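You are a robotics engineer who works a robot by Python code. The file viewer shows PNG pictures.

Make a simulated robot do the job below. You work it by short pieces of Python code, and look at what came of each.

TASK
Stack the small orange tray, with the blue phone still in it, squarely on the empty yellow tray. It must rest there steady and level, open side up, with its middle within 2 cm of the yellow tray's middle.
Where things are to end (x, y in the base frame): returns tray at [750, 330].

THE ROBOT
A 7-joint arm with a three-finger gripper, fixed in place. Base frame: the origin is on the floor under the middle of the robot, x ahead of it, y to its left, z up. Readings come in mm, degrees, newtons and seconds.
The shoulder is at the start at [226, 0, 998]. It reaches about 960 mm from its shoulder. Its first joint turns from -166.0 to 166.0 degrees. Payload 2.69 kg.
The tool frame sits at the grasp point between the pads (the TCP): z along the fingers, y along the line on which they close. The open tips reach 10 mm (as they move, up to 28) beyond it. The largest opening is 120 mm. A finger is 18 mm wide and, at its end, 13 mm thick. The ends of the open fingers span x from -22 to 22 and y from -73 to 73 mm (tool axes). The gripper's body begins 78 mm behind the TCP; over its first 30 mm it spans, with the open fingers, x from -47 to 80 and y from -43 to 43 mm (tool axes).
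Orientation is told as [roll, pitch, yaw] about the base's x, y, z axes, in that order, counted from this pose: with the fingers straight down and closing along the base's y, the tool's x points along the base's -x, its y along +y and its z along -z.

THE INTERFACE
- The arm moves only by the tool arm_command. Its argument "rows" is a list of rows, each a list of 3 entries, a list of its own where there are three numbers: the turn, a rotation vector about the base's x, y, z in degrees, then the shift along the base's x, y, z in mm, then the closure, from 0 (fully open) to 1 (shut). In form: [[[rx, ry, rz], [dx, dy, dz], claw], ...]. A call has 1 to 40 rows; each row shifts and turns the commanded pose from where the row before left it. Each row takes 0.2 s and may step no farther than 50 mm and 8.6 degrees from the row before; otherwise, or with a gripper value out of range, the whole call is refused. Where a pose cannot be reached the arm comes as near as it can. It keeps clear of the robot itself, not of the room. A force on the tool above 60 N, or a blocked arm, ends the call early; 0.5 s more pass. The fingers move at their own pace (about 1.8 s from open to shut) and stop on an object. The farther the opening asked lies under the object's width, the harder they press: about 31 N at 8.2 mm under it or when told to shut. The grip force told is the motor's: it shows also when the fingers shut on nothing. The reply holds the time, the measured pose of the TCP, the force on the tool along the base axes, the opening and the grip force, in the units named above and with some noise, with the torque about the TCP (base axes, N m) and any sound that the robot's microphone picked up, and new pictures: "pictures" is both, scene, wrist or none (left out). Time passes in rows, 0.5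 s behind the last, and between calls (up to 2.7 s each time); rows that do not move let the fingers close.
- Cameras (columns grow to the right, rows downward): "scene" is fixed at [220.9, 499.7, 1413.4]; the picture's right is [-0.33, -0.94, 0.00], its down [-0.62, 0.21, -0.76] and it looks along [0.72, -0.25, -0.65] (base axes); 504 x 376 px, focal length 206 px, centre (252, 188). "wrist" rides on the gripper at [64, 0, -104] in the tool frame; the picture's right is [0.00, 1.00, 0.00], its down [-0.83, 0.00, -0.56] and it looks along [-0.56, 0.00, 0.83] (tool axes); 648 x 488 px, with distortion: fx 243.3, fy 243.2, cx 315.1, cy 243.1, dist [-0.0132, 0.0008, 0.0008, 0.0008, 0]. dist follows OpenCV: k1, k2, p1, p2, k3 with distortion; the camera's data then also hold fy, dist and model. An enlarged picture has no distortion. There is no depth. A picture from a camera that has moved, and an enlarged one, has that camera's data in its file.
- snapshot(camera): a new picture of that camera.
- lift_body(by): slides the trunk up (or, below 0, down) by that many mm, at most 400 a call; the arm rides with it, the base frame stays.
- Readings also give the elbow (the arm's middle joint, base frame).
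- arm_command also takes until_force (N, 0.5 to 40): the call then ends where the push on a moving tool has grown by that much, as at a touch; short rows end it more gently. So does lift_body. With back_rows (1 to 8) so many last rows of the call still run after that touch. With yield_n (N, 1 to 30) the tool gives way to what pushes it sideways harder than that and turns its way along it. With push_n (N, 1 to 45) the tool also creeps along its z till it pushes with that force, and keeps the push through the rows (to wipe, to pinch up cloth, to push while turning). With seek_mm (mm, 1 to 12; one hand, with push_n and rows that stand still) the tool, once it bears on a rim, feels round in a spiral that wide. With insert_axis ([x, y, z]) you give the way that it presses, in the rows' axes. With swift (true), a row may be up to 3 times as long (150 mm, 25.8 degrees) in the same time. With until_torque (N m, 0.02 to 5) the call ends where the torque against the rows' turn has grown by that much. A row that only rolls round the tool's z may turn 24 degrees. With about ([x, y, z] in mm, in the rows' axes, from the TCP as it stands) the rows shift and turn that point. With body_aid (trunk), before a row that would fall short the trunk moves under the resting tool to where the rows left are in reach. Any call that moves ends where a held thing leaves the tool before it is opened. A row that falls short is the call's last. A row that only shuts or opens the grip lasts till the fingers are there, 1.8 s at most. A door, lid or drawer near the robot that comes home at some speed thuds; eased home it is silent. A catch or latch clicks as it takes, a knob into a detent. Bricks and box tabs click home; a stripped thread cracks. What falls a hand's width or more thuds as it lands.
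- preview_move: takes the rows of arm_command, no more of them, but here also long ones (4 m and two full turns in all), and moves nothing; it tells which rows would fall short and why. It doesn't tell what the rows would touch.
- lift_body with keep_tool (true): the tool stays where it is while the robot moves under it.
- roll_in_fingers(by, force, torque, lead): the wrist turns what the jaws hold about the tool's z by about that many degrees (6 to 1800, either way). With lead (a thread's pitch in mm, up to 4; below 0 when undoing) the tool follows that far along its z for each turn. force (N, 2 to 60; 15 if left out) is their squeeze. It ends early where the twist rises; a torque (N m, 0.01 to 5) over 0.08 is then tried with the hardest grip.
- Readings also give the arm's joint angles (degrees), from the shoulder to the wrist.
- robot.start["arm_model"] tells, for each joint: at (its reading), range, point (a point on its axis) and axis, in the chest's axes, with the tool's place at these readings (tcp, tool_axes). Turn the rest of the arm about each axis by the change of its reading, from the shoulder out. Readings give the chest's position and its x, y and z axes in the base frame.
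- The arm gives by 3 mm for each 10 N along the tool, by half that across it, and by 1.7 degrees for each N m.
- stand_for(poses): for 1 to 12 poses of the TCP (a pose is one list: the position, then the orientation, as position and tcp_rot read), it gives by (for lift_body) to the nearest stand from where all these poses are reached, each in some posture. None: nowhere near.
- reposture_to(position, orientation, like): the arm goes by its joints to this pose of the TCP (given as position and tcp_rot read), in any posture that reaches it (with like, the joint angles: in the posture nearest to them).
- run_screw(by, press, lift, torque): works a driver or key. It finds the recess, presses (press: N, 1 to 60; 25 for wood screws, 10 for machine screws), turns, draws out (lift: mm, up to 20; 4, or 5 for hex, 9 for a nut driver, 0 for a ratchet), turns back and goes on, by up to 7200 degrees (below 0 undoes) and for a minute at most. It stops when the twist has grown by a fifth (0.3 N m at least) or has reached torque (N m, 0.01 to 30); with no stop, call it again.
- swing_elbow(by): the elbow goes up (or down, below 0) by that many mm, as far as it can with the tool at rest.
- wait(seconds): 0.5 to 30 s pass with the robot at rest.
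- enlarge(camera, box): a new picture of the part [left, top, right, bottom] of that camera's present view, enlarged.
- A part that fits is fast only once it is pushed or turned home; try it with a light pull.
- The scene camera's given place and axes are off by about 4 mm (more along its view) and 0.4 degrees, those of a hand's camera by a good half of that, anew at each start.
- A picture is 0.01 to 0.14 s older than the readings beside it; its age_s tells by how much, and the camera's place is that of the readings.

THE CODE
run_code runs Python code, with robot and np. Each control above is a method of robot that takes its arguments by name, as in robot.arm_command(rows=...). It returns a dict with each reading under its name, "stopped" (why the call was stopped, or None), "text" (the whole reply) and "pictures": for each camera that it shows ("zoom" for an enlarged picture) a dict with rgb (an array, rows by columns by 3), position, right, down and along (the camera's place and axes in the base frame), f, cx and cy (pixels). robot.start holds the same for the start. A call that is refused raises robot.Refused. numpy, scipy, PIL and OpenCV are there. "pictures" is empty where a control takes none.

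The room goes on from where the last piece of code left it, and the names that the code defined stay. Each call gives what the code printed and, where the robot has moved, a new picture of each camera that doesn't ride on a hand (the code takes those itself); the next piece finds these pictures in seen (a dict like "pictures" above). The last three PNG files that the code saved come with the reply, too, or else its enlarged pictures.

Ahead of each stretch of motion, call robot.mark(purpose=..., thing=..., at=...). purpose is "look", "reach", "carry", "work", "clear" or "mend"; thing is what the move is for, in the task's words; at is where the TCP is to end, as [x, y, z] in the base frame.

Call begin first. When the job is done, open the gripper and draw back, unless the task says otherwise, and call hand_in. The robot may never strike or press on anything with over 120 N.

Request:
begin()

```text
The code runs in /workdir/runs/start0.
t: 0.0
position: [504.5, -74.4, 1100.1]
tcp_rot: [0.0, 0.0, 0.1]
ft_force: [0.0, 0.2, 0.2]
wrist_torque: [0.0, 0.01, 0.02]
width: 119.9
gripper_force: 0.2
joint angles: [-51.4, 112.7, 44.7, 115.5, -134.2, -115.2, -84.1]
elbow: [444.6, 236.8, 1161.2]
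trunk travel left (down, up): [-575.0, 38.0]
chest position: [126.4, -0.2, 997.8]
chest axes: [[1.0, 0.0004, 0.0], [-0.0004, 1.0, 0.0], [0.0, 0.0, 1.0]]
at 0 s; pictures: scene
```

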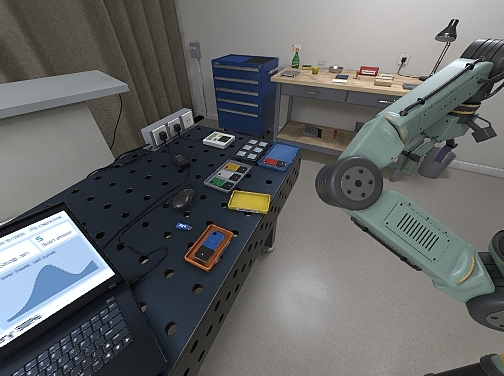

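```python
print(robot.start.keys())
for k,v in robot.start.items():
    if k!='pictures': print(k, v)
p=robot.start['pictures']['scene']
print({k:v for k,v in p.items() if k!='rgb'})
z1=robot.enlarge(camera='scene', box=[170,210,254,280])
z2=robot.enlarge(camera='scene', box=[208,170,292,233])
z3=robot.enlarge(camera='scene', box=[150,120,320,290])
for z in (z1,z2,z3):
    print({k:(v if k!='rgb' else v.shape) for k,v in z['pictures']['zoom'].items()})
```

```text
dict_keys(['stopped', 'text', 't', 'position', 'tcp_rot', 'ft_force', 'wrist_torque', 'width', 'gripper_force', 'joint angles', 'elbow', 'trunk travel left (down, up)', 'chest position', 'chest axes', 'pictures', 'arm_model'])
stopped None
text t: 0.0
position: [504.5, -74.4, 1100.1]
tcp_rot: [0.0, 0.0, 0.1]
ft_force: [0.0, 0.2, 0.2]
wrist_torque: [0.0, 0.01, 0.02]
width: 119.9
gripper_force: 0.2
joint angles: [-51.4, 112.7, 44.7, 115.5, -134.2, -115.2, -84.1]
elbow: [444.6, 236.8, 1161.2]
trunk travel left (down, up): [-575.0, 38.0]
chest position: [126.4, -0.2, 997.8]
chest axes: [[1.0, 0.0004, 0.0], [-0.0004, 1.0, 0.0], [0.0, 0.0, 1.0]]
t 0.0
position [504.5, -74.4, 1100.1]
tcp_rot [0.0, 0.0, 0.1]
ft_force [0.0, 0.2, 0.2]
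wrist_torque [0.0, 0.01, 0.02]
width 119.9
gripper_force 0.2
joint angles [-51.4, 112.7, 44.7, 115.5, -134.2, -115.2, -84.1]
elbow [444.6, 236.8, 1161.2]
trunk travel left (down, up) [-575.0, 38.0]
chest position [126.4, -0.2, 997.8]
chest axes [[1.0, 0.0004, 0.0], [-0.0004, 1.0, 0.0], [0.0, 0.0, 1.0]]
arm_model {'at': [-51.42, 112.73, 44.7, 115.5, -134.18, -115.16, -84.06], 'range': [[-164.0, 164.0], [-66.0, 124.0], [-147.0, 147.0], [2.0, 147.0], [-164.0, 164.0], [-115.0, 115.0], [-172.0, 172.0]], 'point': [[100.0, 0.0, 100.0], [100.0, 0.0, 0.0], [162.1, 77.9, 41.7], [320.4, 236.5, 162.2], [355.3, 145.9, 233.5], [378.4, -74.5, 337.7], [378.4, -74.5, 267.7]], 'axis': [[0.0, 0.0, -1.0], [0.7817, -0.6236, 0.0], [0.5752, 0.721, 0.3864], [0.7252, -0.2308, -0.6487], [0.0941, -0.9001, 0.4255], [-0.9946, -0.1042, -0.0004], [0.0005, -0.0002, -1.0]], 'slides': [False, False, False, False, False, False, False], 'tcp': [378.5, -74.5, 102.3], 'tool_axes': [[-1.0, -0.0008, -0.0005], [-0.0008, 1.0, -0.0003], [0.0005, -0.0002, -1.0]]}
{'position': array([ 220.9,  499.7, 1413.4]), 'right': array([-0.3285, -0.9445,  0.    ]), 'down': array([-0.6163,  0.2143, -0.7578]), 'along': array([ 0.7158, -0.2489, -0.6525]), 'f': 206.3, 'cx': 252.0, 'cy': 188.0, 'age_s': 0.02}
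{'position': array([ 220.9,  499.7, 1413.4]), 'right': array([-0.3285, -0.9445,  0.    ]), 'down': array([-0.6163,  0.2143, -0.7578]), 'along': array([ 0.7158, -0.2489, -0.6525]), 'f': 1108.1, 'cx': 466.9, 'cy': -118.2, 'age_s': 0.02, 'rgb': (376, 504, 3)}
{'position': array([ 220.9,  499.7, 1413.4]), 'right': array([-0.3285, -0.9445,  0.    ]), 'down': array([-0.6163,  0.2143, -0.7578]), 'along': array([ 0.7158, -0.2489, -0.6525]), 'f': 1231.2, 'cx': 263.9, 'cy': 107.4, 'age_s': 0.02, 'rgb': (376, 504, 3)}
{'position': array([ 220.9,  499.7, 1413.4]), 'right': array([-0.3285, -0.9445,  0.    ]), 'down': array([-0.6163,  0.2143, -0.7578]), 'along': array([ 0.7158, -0.2489, -0.6525]), 'f': 456.3, 'cx': 289.6, 'cy': 150.4, 'age_s': 0.02, 'rgb': (376, 504, 3)}
at 0 s; pictures: 002_zoom.png, 003_zoom.png, 004_zoom.png
```

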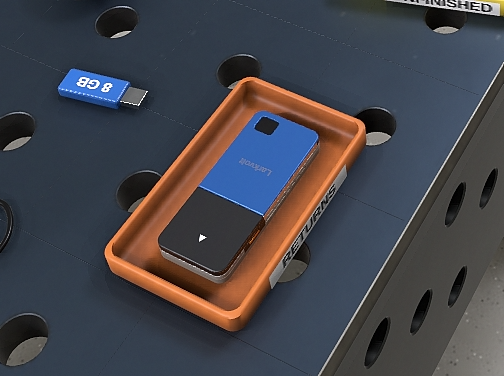

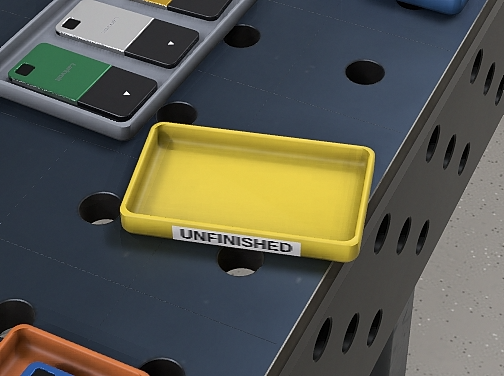

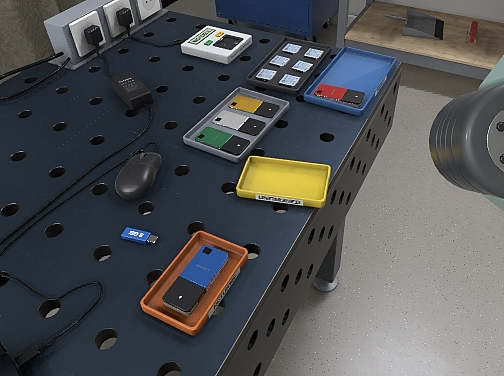

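```python
from PIL import Image
import cv2
def save(p,name,s=1):
    im=Image.fromarray(np.asarray(p['rgb']).astype(np.uint8))
    if s!=1: im=im.resize((int(im.width*s),int(im.height*s)),Image.BICUBIC)
    im.save(name)
w=robot.snapshot(camera='wrist')
pw=w['pictures']['wrist']
print({k:v for k,v in pw.items() if k!='rgb'})
save(pw,'w0.png')
zo=robot.enlarge(camera='scene', box=[167,216,251,279])['pictures']['zoom']
zy=robot.enlarge(camera='scene', box=[208,170,292,233])['pictures']['zoom']
save(zo,'zo.png',2); save(zy,'zy.png',2)
for z in (zo,zy): print({k:v for k,v in z.items() if k!='rgb'})
```

```text
{'position': array([ 442.7,  -74.8, 1203. ]), 'right': array([-5.2e-03,  1.0e+00, -9.0e-04]), 'down': array([0.8305, 0.0048, 0.5571]), 'along': array([ 0.5571,  0.0022, -0.8305]), 'f': 243.3, 'cx': 315.1, 'cy': 243.1, 'fy': 243.2, 'dist': array([-0.0132,  0.0008,  0.0008,  0.0008,  0.    ]), 'model': 'radial', 'age_s': 0.038}
{'position': array([ 220.9,  499.7, 1413.4]), 'right': array([-0.3285, -0.9445,  0.    ]), 'down': array([-0.6163,  0.2143, -0.7578]), 'along': array([ 0.7158, -0.2489, -0.6525]), 'f': 1231.2, 'cx': 508.6, 'cy': -167.1, 'age_s': 0.02}
{'position': array([ 220.9,  499.7, 1413.4]), 'right': array([-0.3285, -0.9445,  0.    ]), 'down': array([-0.6163,  0.2143, -0.7578]), 'along': array([ 0.7158, -0.2489, -0.6525]), 'f': 1231.2, 'cx': 263.9, 'cy': 107.4, 'age_s': 0.02}
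at 0 s; pictures: w0.png, zo.png, zy.png
```

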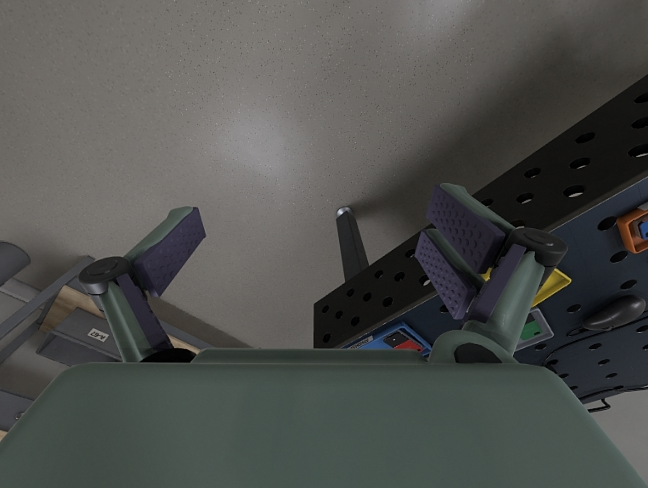

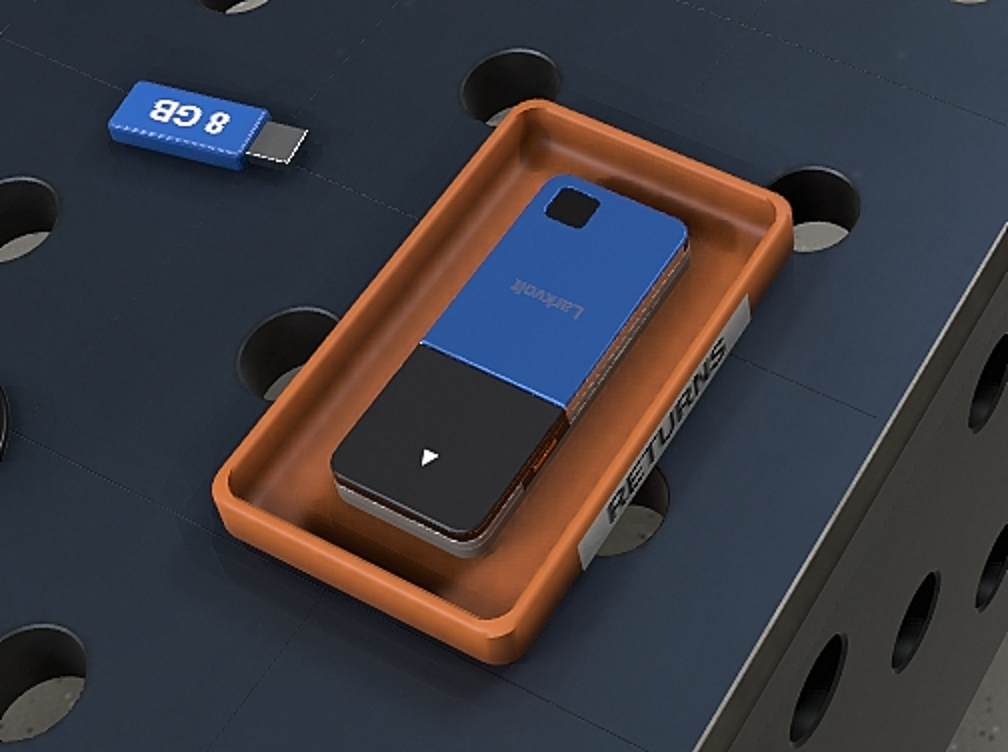

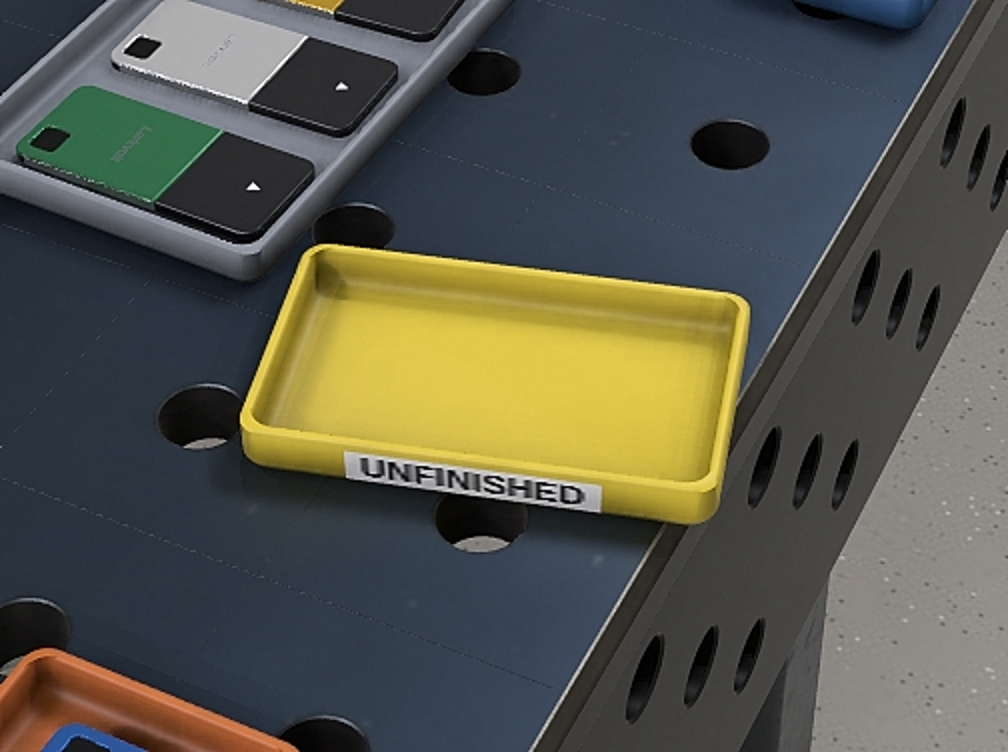

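```python
wz1=robot.enlarge(camera='wrist', box=[540,190,648,271])['pictures']['zoom']
wz2=robot.enlarge(camera='wrist', box=[486,230,648,352])['pictures']['zoom']
save(wz1,'wz1.png',1.5); save(wz2,'wz2.png',1.5)
for z in (wz1,wz2): print({k:(v if k!='rgb' else v.shape) for k,v in z.items()})
def ray(p,u,v):
    if 'dist' in p and p['dist'] is not None and np.any(p['dist']):
        K=np.array([[p['f'],0,p['cx']],[0,p.get('fy',p['f']),p['cy']],[0,0,1]])
        x,y=cv2.undistortPoints(np.array([[[u,v]]],float),K,np.array(p['dist'],float))[0,0]
    else:
        x=(u-p['cx'])/p['f']; y=(v-p['cy'])/p.get('fy',p['f'])
    d=np.array(p['along'])+x*np.array(p['right'])+y*np.array(p['down'])
    return np.array(p['position'],float), d/np.linalg.norm(d)
def onz(p,u,v,z):
    o,d=ray(p,u,v); return o+d*(z-o[2])/d[2]
def proj(p,X):
    X=np.asarray(X,float)-p['position']
    x=X@p['right']/(X@p['along']); y=X@p['down']/(X@p['along'])
    if 'dist' in p and p['dist'] is not None and np.any(p['dist']):
        k1,k2,p1,p2,k3=p['dist']; r2=x*x+y*y; s=1+k1*r2+k2*r2**2+k3*r2**3
        x,y=x*s+2*p1*x*y+p2*(r2+2*x*x), y*s+p1*(r2+2*y*y)+2*p2*x*y
    return np.array([p['cx']+p['f']*x,p['cy']+p.get('fy',p['f'])*y])
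def tri(obs):
    A=np.zeros((3,3));b=np.zeros(3);R=[]
    for p,u,v in obs:
        o,d=ray(p,u,v);M=np.eye(3)-np.outer(d,d);A+=M;b+=M@o;R.append((M,o))
    X=np.linalg.solve(A,b)
    return X,[round(np.linalg.norm(M@(X-o)),1) for M,o in R]
np.set_printoptions(precision=1,suppress=True)
for Z in (840,):
    for (u,v) in [(511,88),(808,208),(293,355),(615,507),(22,682),(8,220)]:
        print(onz(zo,u/2,v/2,Z))
    for (u,v) in [(482,72),(730,144),(353,229),(202,416),(482,521)]:
        print(onz(zy,u/2,v/2,Z))
```

```text
{'position': array([ 442.7,  -74.8, 1203. ]), 'right': array([-5.2e-03,  1.0e+00, -9.0e-04]), 'down': array([0.8305, 0.0048, 0.5571]), 'along': array([ 0.5571,  0.0022, -0.8305]), 'f': 1396.6, 'cx': -1302.4, 'cy': 319.8, 'age_s': 0.038, 'rgb': (488, 648, 3)}
{'position': array([ 442.7,  -74.8, 1203. ]), 'right': array([-5.2e-03,  1.0e+00, -9.0e-04]), 'down': array([0.8305, 0.0048, 0.5571]), 'along': array([ 0.5571,  0.0022, -0.8305]), 'f': 937.2, 'cx': -661.6, 'cy': 56.7, 'age_s': 0.038, 'rgb': (488, 648, 3)}
[717.5 486.5 840. ]
[646.4 414.7 840. ]
[645.3 558.6 840. ]
[572.5 486.2 840. ]
[573.9 631.1 840. ]
[716.7 629.6 840. ]
[934.8 270.  840. ]
[863.2 197.3 840. ]
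[863. 342. 840.]
[789.9 414.3 840. ]
[716.4 342.5 840. ]
at 0 s; pictures: wz1.png, wz2.png
```

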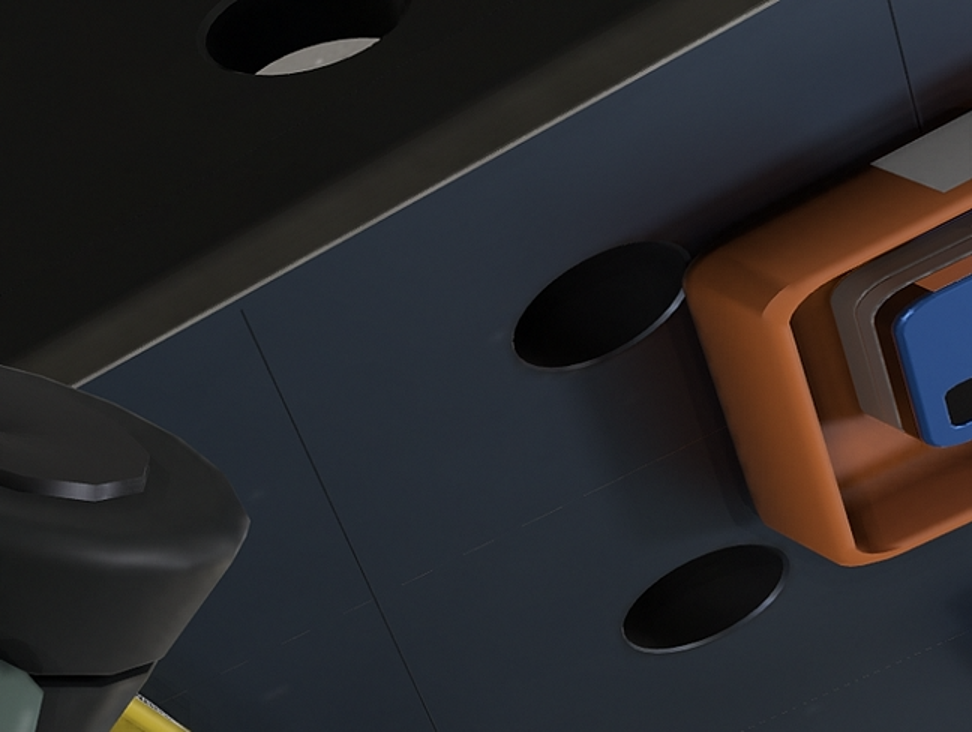

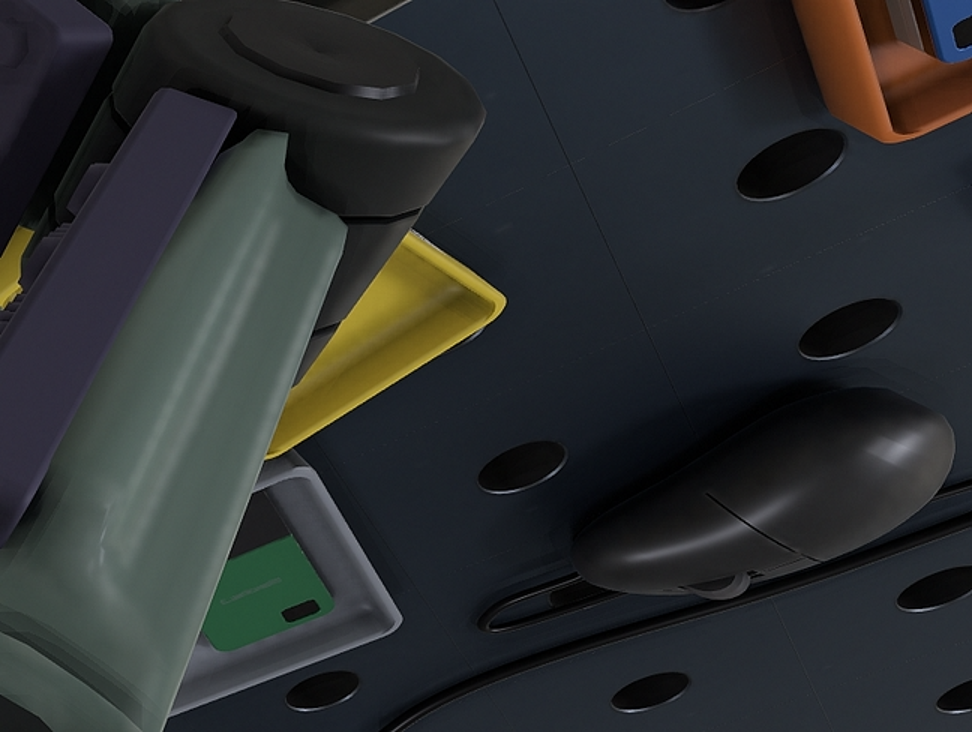

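```python
print(tri([(zo,808/2,208/2),(wz1,603/1.5,305/1.5)]))
print(tri([(zo,511/2,88/2),(wz1,705/1.5,598/1.5)]))
print(tri([(zo,511/2,88/2),(wz2,791/1.5,165/1.5)]))
print('yellow corner',tri([(zy,246/2,421/2),(wz2,503/1.5,300/1.5)]))
print('orange corner',tri([(zo,530/2,102/2),(wz1,858/1.5,559/1.5)]))
print('orange corner',tri([(zo,783/2,203/2),(wz1,780/1.5,305/1.5)]))
def rect(p,Z,cx,cy,half=130,s=4):
    xs=cx+half-np.arange(2*half*s)/s; ys=cy+half-np.arange(2*half*s)/s
    Xg,Yg=np.meshgrid(xs,ys,indexing='ij')
    P=np.stack([Xg,Yg,np.full_like(Xg,Z)],-1).reshape(-1,3)
    uv=proj(p,P).reshape(2,*Xg.shape).astype(np.float32)
    return cv2.remap(np.asarray(p['rgb']).astype(np.uint8),uv[0],uv[1],cv2.INTER_CUBIC)
Image.fromarray(rect(zo,872,605,500,110)).save('ro.png')
Image.fromarray(rect(zy,872,750,330,110)).save('ry.png')
```

```text
(array([637. , 416.3, 850.9]), [np.float64(1.1), np.float64(1.1)])
(array([707.2, 486.7, 850.3]), [np.float64(1.0), np.float64(1.0)])
(array([707.4, 486.7, 850.2]), [np.float64(0.9), np.float64(0.9)])
yellow corner (array([750.9, 406.4, 868.4]), [np.float64(3.0), np.float64(3.0)])
orange corner (array([685. , 483. , 867.7]), [np.float64(1.4), np.float64(1.4)])
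orange corner (array([627.7, 424.8, 868.1]), [np.float64(1.3), np.float64(1.3)])
at 0 s; pictures: ro.png, ry.png
```

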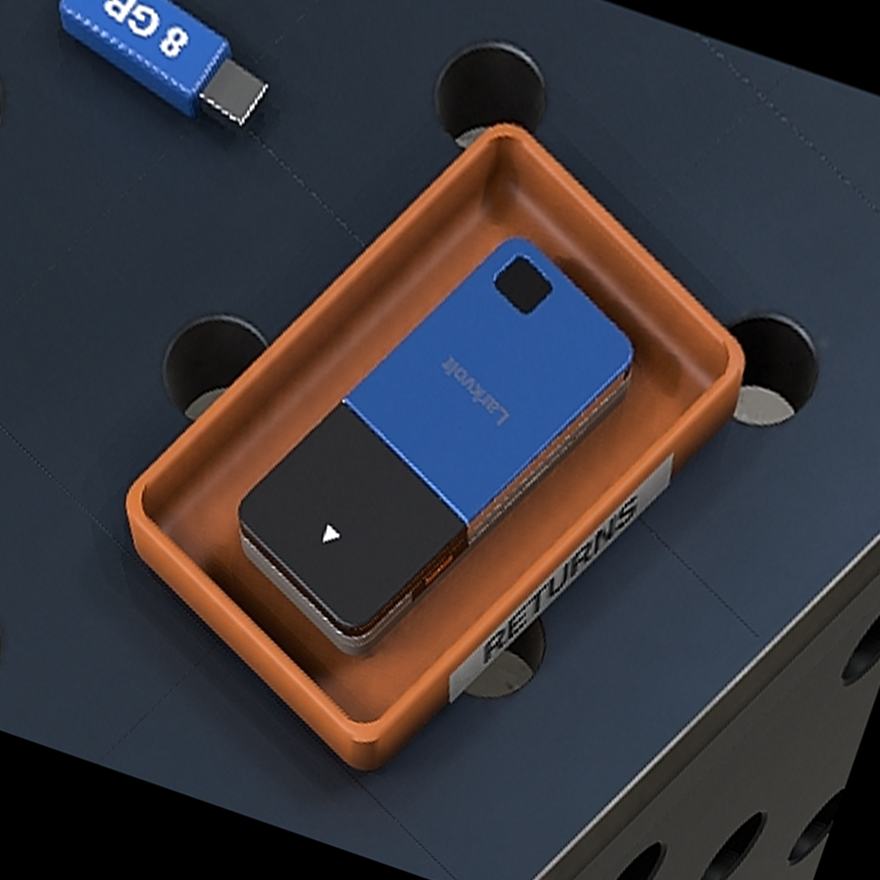

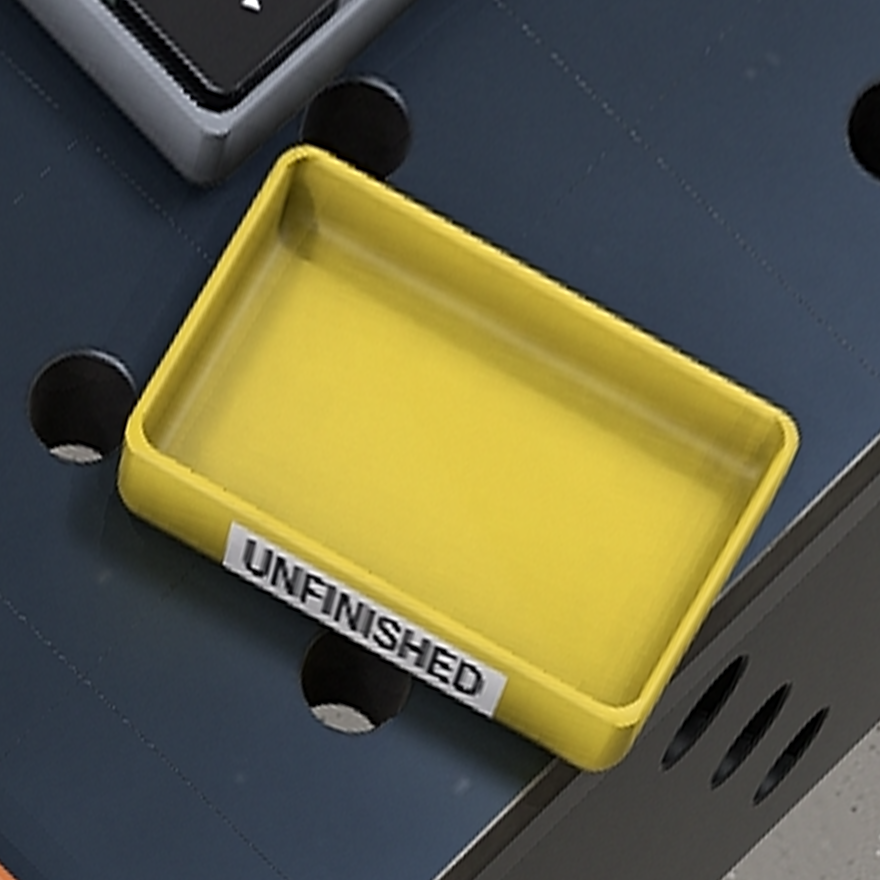

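```python
from scipy.spatial.transform import Rotation as Rot
def mkrows(p0,yaw0,p1,yaw1,claw,n):
    d=(np.array(p1,float)-np.array(p0,float))/n
    return [[[0,0,(yaw1-yaw0)/n],list(map(float,d)),claw] for _ in range(n)]
P0=robot.start['position']
for ya,yb in ((-45,-118.5),(135,61.5),(-45,61.5)):
    rows=mkrows(P0,0.1,[607,501,990],ya,0,4)+mkrows([607,501,990],ya,[607,501,875],ya,0,1)
    r=robot.preview_move(rows=rows); print(ya,yb,'A',r['text'])
    rows+=mkrows([607,501,875],ya,[607,501,930],ya,0,1)+mkrows([607,501,930],ya,[753,325,930],yb,0,3)+mkrows([753,325,930],yb,[753,325,890],yb,0,1)
    r=robot.preview_move(rows=rows); print(ya,yb,'B',r['text'])
print(r.keys())
```

```text
-45 -118.5 A every row is in reach
-45 -118.5 B every row is in reach
135 61.5 A every row is in reach
135 61.5 B every row is in reach
-45 61.5 A every row is in reach
-45 61.5 B every row is in reach
dict_keys(['stopped', 'text', 'every row is in reach', 'pictures'])
at 0 s; pictures: scene
```

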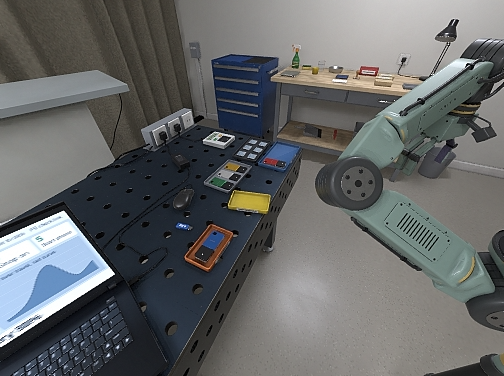

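```python
am=robot.start['arm_model']; chest=np.array(robot.start['chest position'])
def fk(q):
    R=np.eye(3);t=np.zeros(3);pts=[];axs=[]
    for i in range(7):
        a=np.array(am['axis'][i]);a=a/np.linalg.norm(a);pt=np.array(am['point'][i])
        pts.append(R@pt+t+chest);axs.append(R@a)
        Ri=Rot.from_rotvec(a*np.radians(q[i]-am['at'][i])).as_matrix()
        t=R@(pt-Ri@pt)+t;R=R@Ri
    return R@np.array(am['tcp'])+t+chest, R@np.array(am['tool_axes']).T, pts, axs
R0=np.diag([-1.,1,-1])
def ik(q,p,yaw):
    q=np.array(q,float);Rt=Rot.from_euler('z',yaw,degrees=True).as_matrix()@R0
    rg=np.array(am['range'])
    for _ in range(30):
        x,R,pts,axs=fk(q)
        e=np.r_[(p-x)/300,Rot.from_matrix(Rt@R.T).as_rotvec()]
        J=np.array([np.r_[np.cross(a,x-pt)/300,a] for a,pt in zip(axs,pts)]).T
        q=np.clip(q+np.degrees(J.T@np.linalg.solve(J@J.T+1e-4*np.eye(6),e)),rg[:,0],rg[:,1])
    return q
for ya,yb in ((-45,-118.5),(135,61.5)):
    q=am['at'];way=[(P0,0),([607,501,990],ya),([607,501,875],ya),([753,325,920],yb)]
    for (a,ay),(b,by) in zip(way[:-1],way[1:]):
        for s in np.linspace(0,1,21)[1:]:
            q=ik(q,np.array(a)*(1-s)+np.array(b)*s,ay*(1-s)+by*s)
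            if abs(s-.5)<1e-6 or s==1:
                x,R,pts,_=fk(q);print(x,q,'elbow',pts[3],'wrist',pts[5])
    print()
print('laptop', onz(p,165,362,855), onz(p,122,280,860))
```

```text
[ 555.8  213.3 1045. ] [ -89.1  105.7   56.8  107.3 -117.2 -115.    -6.5] elbow [ 261.1  340.7 1113.6] wrist [ 555.7  213.3 1280.5]
[607. 501. 990.] [ -81.1  103.1   72.1   55.9  -91.2 -112.    67.9] elbow [ 313.5  338.6 1089.8] wrist [ 607.   501.  1225.4]
[607.  501.  932.5] [ -83.9   97.9   73.8   62.6  -89.7 -108.    65.2] elbow [ 297.8  349.4 1056.9] wrist [ 607.   501.  1167.9]
[607. 501. 875.] [ -85.8   93.    76.2   67.   -87.4 -103.9   63.7] elbow [ 286.9  355.3 1025.3] wrist [ 607.   501.  1110.4]
[680.  413.  897.5] [ -77.3   94.9   75.4   70.7  -89.8 -105.4   87.8] elbow [ 338.5  341.4 1037.3] wrist [ 680.   413.  1132.9]
[753. 325. 920.] [ -65.2   97.3   75.2   67.2  -91.1 -106.5  115.4] elbow [ 406.5  308.6 1052.6] wrist [ 753.   325.1 1155.4]

[ 555.8  213.3 1045. ] [ -89.3  105.9   57.   107.3 -117.4 -114.7  -96.3] elbow [ 260.2  340.3 1115.1] wrist [ 555.8  213.3 1280.5]
[607. 501. 990.] [ -81.9  106.1   77.8   55.8  -97.  -108.9 -111.8] elbow [ 309.   335.3 1104.7] wrist [ 607.   501.1 1225.4]
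[607.  501.  932.5] [ -84.7  101.3   79.4   62.6  -95.4 -104.5 -114.6] elbow [ 293.4  346.8 1074.6] wrist [ 607.   501.1 1167.9]
[607. 501. 875.] [ -86.5   96.7   81.8   67.   -93.1 -100.2 -116.3] elbow [ 283.1  353.9 1044.9] wrist [ 607.   501.1 1110.4]
[680.  413.  897.5] [ -78.    98.3   80.2   70.6  -94.7 -102.   -92.1] elbow [ 334.3  340.2 1055.4] wrist [ 680.1  413.  1132.9]
[753. 325. 920.] [ -65.8  100.    79.3   67.2  -95.3 -103.7  -64.5] elbow [ 402.6  308.  1067. ] wrist [ 753.1  325.  1155.4]

laptop [365.5 642.4 855. ] [582.9 746.6 860. ]
at 0 s; pictures: none, as the robot has not moved
```

```python
def prof(n):
    t=np.linspace(0,1,n+1); s=0.5*(t-np.sin(2*np.pi*t)/(2*np.pi))+0.5*(3*t**2-2*t**3)
    v=np.minimum(np.minimum(np.arange(1,n+1),np.arange(n,0,-1)),max(2,n//4)).astype(float)
    return np.r_[0,np.cumsum(v)/v.sum()]
def line(p0,y0,p1,y1,c0,c1,n):
    s=prof(n);p0=np.array(p0,float);p1=np.array(p1,float)
    return [[[0,0,float((y1-y0)*(s[i+1]-s[i]))],[float(a) for a in (p1-p0)*(s[i+1]-s[i])],float(c0+(c1-c0)*s[i+1])] for i in range(n)]
rows=line(P0,0.1,[610,501,990],-45,0.1,0.1,17)
print(max(np.linalg.norm(r[1]) for r in rows))
print(robot.preview_move(rows=rows)['text'])
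robot.mark(purpose='reach',thing='small orange tray',at=[610,501,990])
r1=robot.arm_command(rows=rows,pictures='wrist')
print(r1['text'])
w1=r1['pictures']['wrist'];save(w1,'w1.png',1.5)
```

```text
42.51874856568383
every row is in reach
t: 3.9
position: [609.5, 501.3, 989.6]
tcp_rot: [-0.5, -0.2, -45.2]
ft_force: [0.7, 0.3, 0.1]
wrist_torque: [-0.03, -0.01, -0.02]
width: 108.0
gripper_force: 0.0
joint angles: [-81.3, 105.7, 77.7, 55.0, -96.7, -109.1, 68.6]
elbow: [313.6, 333.2, 1104.2]
joints allow a turn about the tool's z of: [100.0, -240.0]
trunk travel left (down, up): [-575.0, 38.0]
chest position: [125.4, 0.2, 1000.4]
chest axes: [[1.0, 0.0, 0.0], [0.0, 1.0, 0.0], [0.0, 0.0, 1.0]]
at 4 s; pictures: scene, w1.png
```

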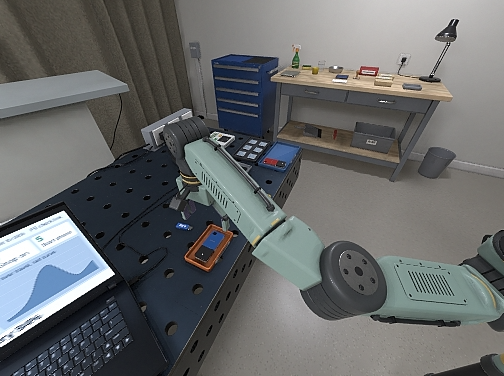

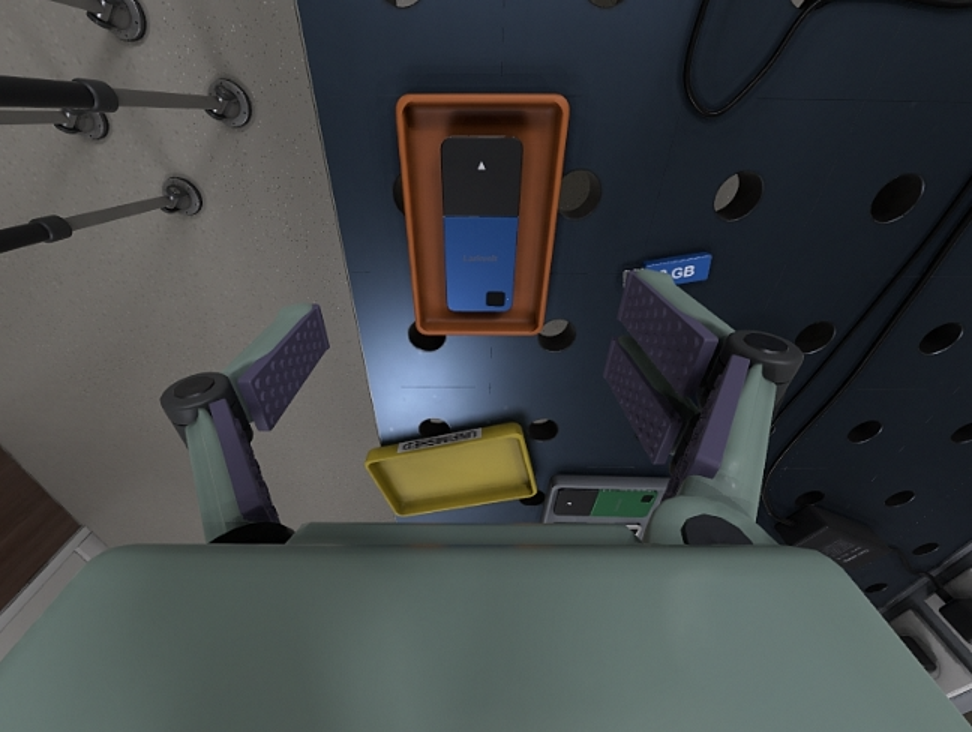

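```python
wo=robot.enlarge(camera='wrist', box=[200,52,440,233])['pictures']['zoom']
wy=robot.enlarge(camera='wrist', box=[236,262,368,361])['pictures']['zoom']
for z in (wo,wy): print({k:(v if k!='rgb' else v.shape) for k,v in z.items()})
save(wy,'wy.png',1.5)
def rect2(p,Z,c,ang,hl=85,hw=60,s=6):
    # picture right = long axis (ang), picture up = ang+90
    a=np.radians(ang);e1=np.array([np.cos(a),np.sin(a)]);e2=np.array([-np.sin(a),np.cos(a)])
    U=-hl+np.arange(int(2*hl*s))/s; V=hw-np.arange(int(2*hw*s))/s
    Vg,Ug=np.meshgrid(V,U,indexing='ij')
    XY=np.array(c[:2])+Ug[...,None]*e1+Vg[...,None]*e2
    P=np.concatenate([XY,np.full(Ug.shape+(1,),Z)],-1).reshape(-1,3)
    uv=proj(p,P).reshape(2,*Ug.shape).astype(np.float32)
    if 'dist' not in p: uv-=0.5
    return cv2.remap(np.asarray(p['rgb']).astype(np.uint8),uv[0],uv[1],cv2.INTER_CUBIC)
def grid(im,hl=85,hw=60,s=6):
    im=im.copy()
    for u in range(-80,81,10):
        x=int((u+hl)*s);cv2.line(im,(x,0),(x,12),(255,255,255),1);cv2.putText(im,str(u),(x-12,26),0,0.4,(255,255,255),1)
    for v in range(-50,51,10):
        y=int((hw-v)*s);cv2.line(im,(0,y),(12,y),(255,255,255),1);cv2.putText(im,str(v),(14,y+4),0,0.4,(255,255,255),1)
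    return im
Image.fromarray(np.vstack([grid(rect2(p_,868,[610,501],-45)) for p_ in (wo,zo)])).save('ro.png')
Image.fromarray(np.vstack([grid(rect2(p_,868,[753,324],61.5)) for p_ in (wy,zy)])).save('ry.png')
```

```text
{'position': array([ 564.6,  545.7, 1091. ]), 'right': array([ 0.7,  0.7, -0. ]), 'down': array([ 0.6, -0.6,  0.6]), 'along': array([ 0.4, -0.4, -0.8]), 'f': 645.7, 'cx': 311.5, 'cy': 514.5, 'age_s': 0.024, 'rgb': (488, 648, 3)}
{'position': array([ 564.6,  545.7, 1091. ]), 'right': array([ 0.7,  0.7, -0. ]), 'down': array([ 0.6, -0.6,  0.6]), 'along': array([ 0.4, -0.4, -0.8]), 'f': 1189.9, 'cx': 388.9, 'cy': -92.2, 'age_s': 0.024, 'rgb': (488, 648, 3)}
at 4 s; pictures: wy.png, ro.png, ry.png
```

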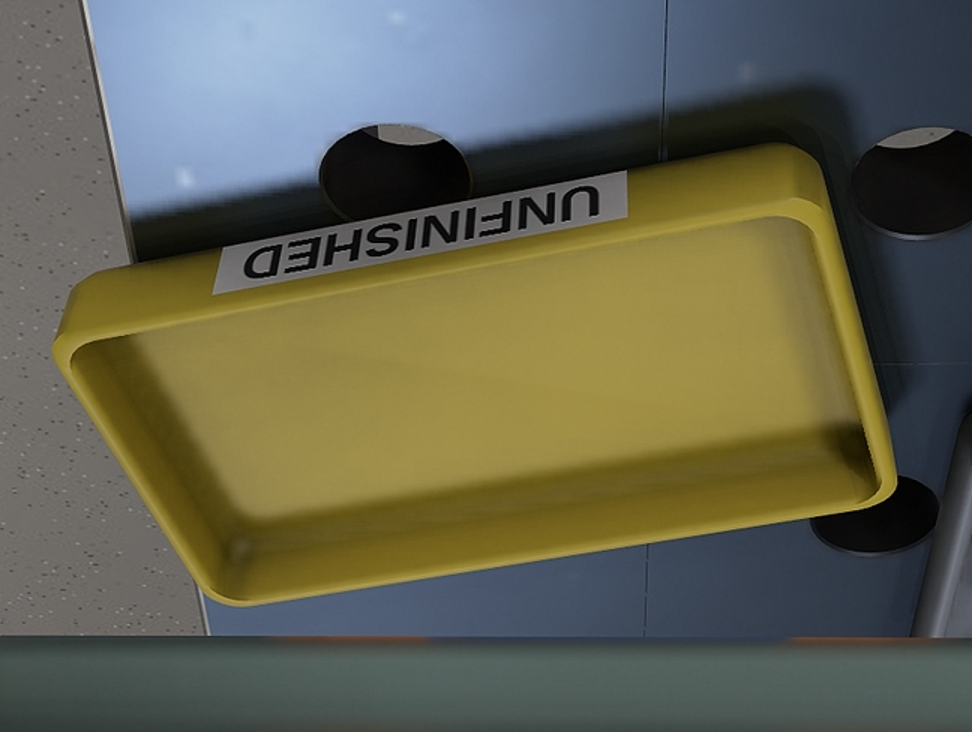

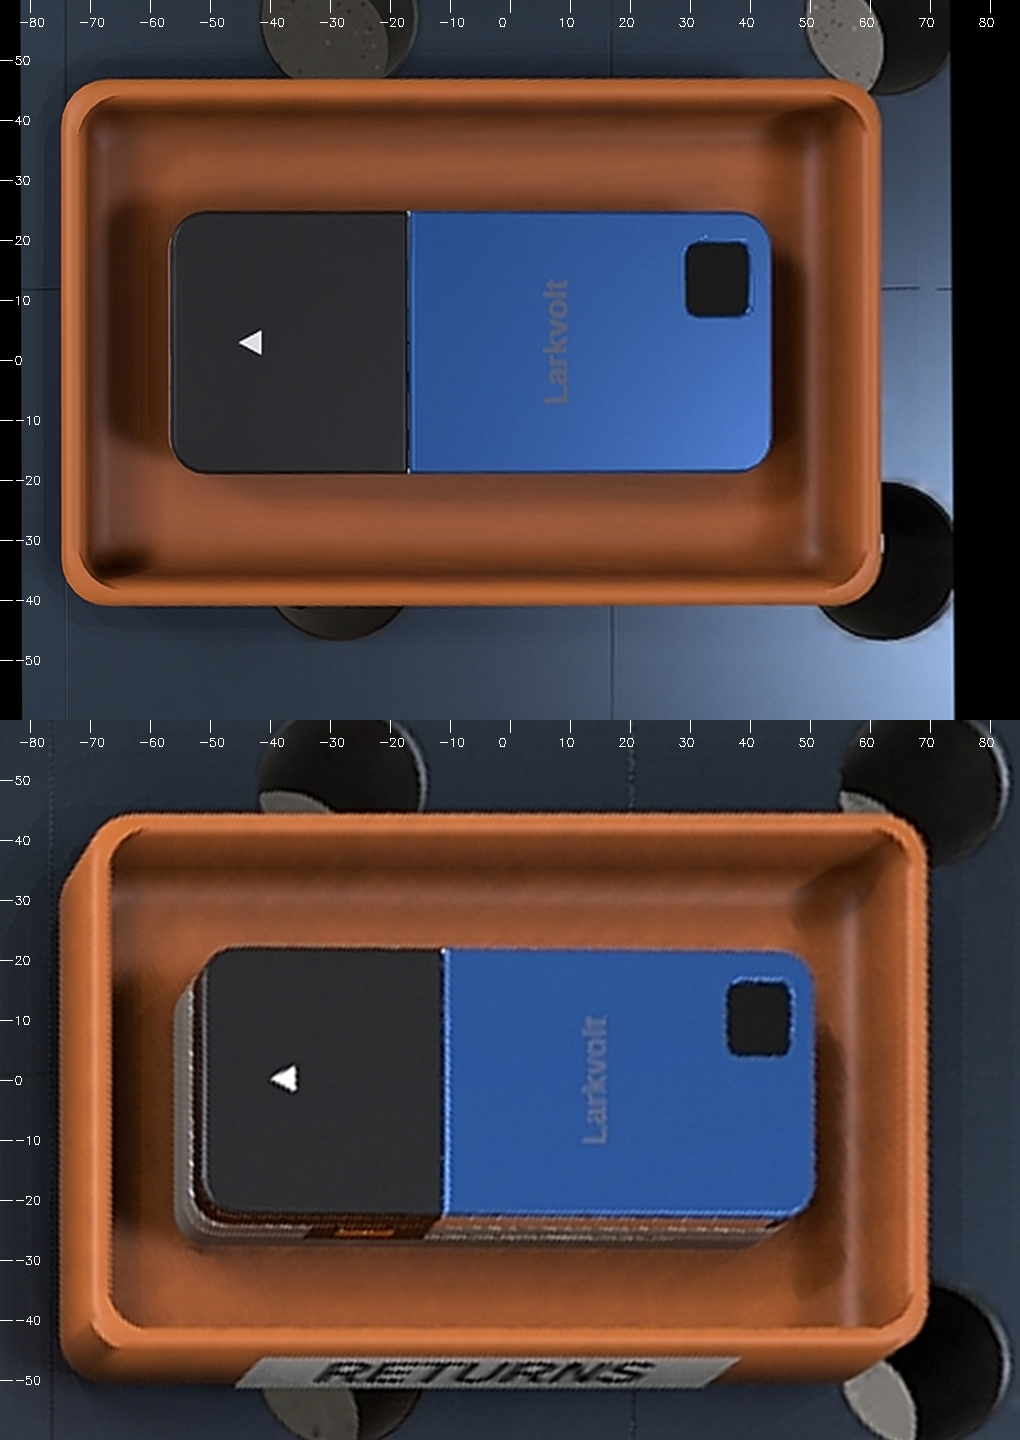

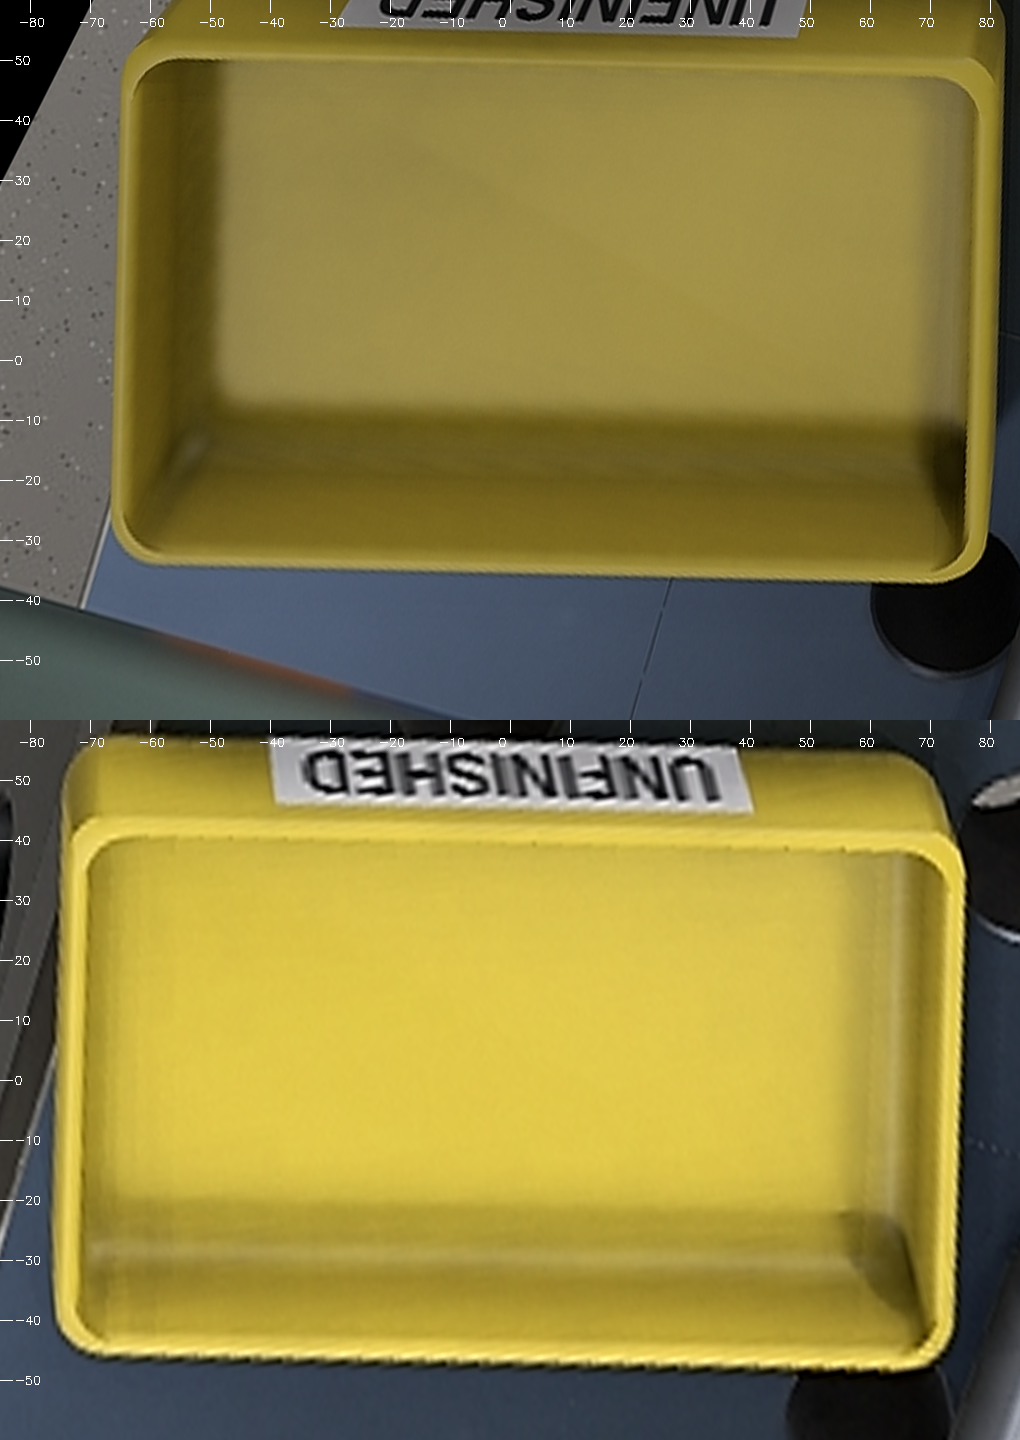

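```python
np.set_printoptions(precision=2,suppress=True)
print({k:v for k,v in w1.items() if k!='rgb'})
print(np.array([wo['right'],wo['down'],wo['along']])*100)
a45=np.radians(-45);E1=np.array([np.cos(a45),np.sin(a45)]);E2=np.array([-np.sin(a45),np.cos(a45)])
H0=np.array([636.5,416.5])
def hole(i,j): return np.r_[H0+100*i*E1+100*j*E2,850]
def zoom_at(cam,pfull,X,half):
    u,v=proj(pfull,X);H,W=pfull['rgb'].shape[:2]
    hw=half;hh=half*H/W
    u=min(max(u,hw),W-hw);v=min(max(v,hh),H-hh)
    return robot.enlarge(camera=cam,box=[int(u-hw),int(v-hh),int(u+hw),int(v+hh)])['pictures']['zoom']
ids=[(-2,0),(-2,1),(-1,1),(-1,2),(-1,3),(0,0),(0,1),(1,0),(1,1),(2,1),(0,3),(-2,2)]
WH={}
tiles=[]
for ij in ids:
    z=zoom_at('wrist',w1,hole(*ij),54);WH[ij]=z
    tiles.append(rect2(z,850,hole(*ij),-45,25,25,6))
Image.fromarray(np.vstack([np.hstack(tiles[k*4:k*4+4]) for k in range(3)])).save('holes.png')
```

```text
{'position': array([ 564.6,  545.7, 1091. ]), 'right': array([ 0.71,  0.71, -0.01]), 'down': array([ 0.59, -0.58,  0.56]), 'along': array([ 0.39, -0.4 , -0.83]), 'f': 243.3, 'cx': 315.1, 'cy': 243.1, 'fy': 243.2, 'dist': array([-0.01,  0.  ,  0.  ,  0.  ,  0.  ]), 'model': 'radial', 'age_s': 0.024}
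[[ 70.53  70.89  -0.59]
 [ 59.03 -58.25  55.89]
 [ 39.27 -39.77 -82.93]]
at 4 s; pictures: holes.png
```

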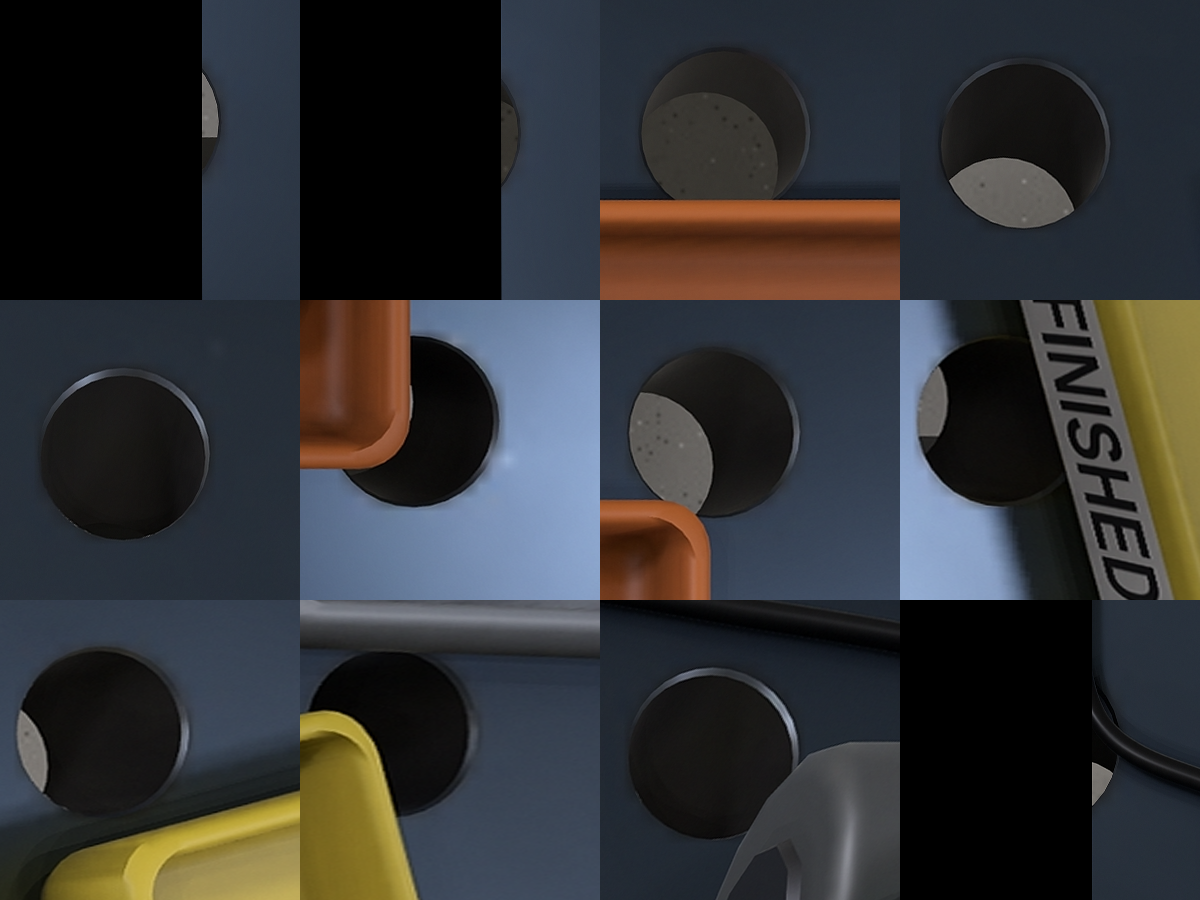

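```python
wc={(-2,0):(135,121),(-2,1):(136,131),(-1,1):(126,132),(-1,2):(125,143),(-1,3):(125,154),(0,0):(114,121),(0,1):(114,132),(1,0):(103,121.5),(1,1):(102,131.5),(2,1):(94,132),(0,3):(114,153)}
sfull=seen['scene']
sl=[((0,0),zo),((0,1),zo),((-1,0),zo),((-1,1),zo),((-2,1),zo),((1,0),zy),((1,1),zy),((2,1),zy),((3,0),zy),((3,1),zy)]
for ij in [(-2,0),(-3,0),(-1,2),(-1,3),(-2,3),(0,4)]:
    sl.append((ij,zoom_at('scene',sfull,hole(*ij),42)))
tiles=[np.clip(rect2(z,850,hole(*ij),-45,25,25,6)*1.6,0,255).astype(np.uint8) for ij,z in sl]
Image.fromarray(np.vstack([np.hstack(tiles[k*4:k*4+4]) for k in range(4)])).save('holes.png')
s_=robot.snapshot(camera='wrist');print(s_['text'],s_['pictures']['wrist']['position'])
```

```text
taken [ 564.6  545.7 1091. ]
at 4 s; pictures: holes.png
```

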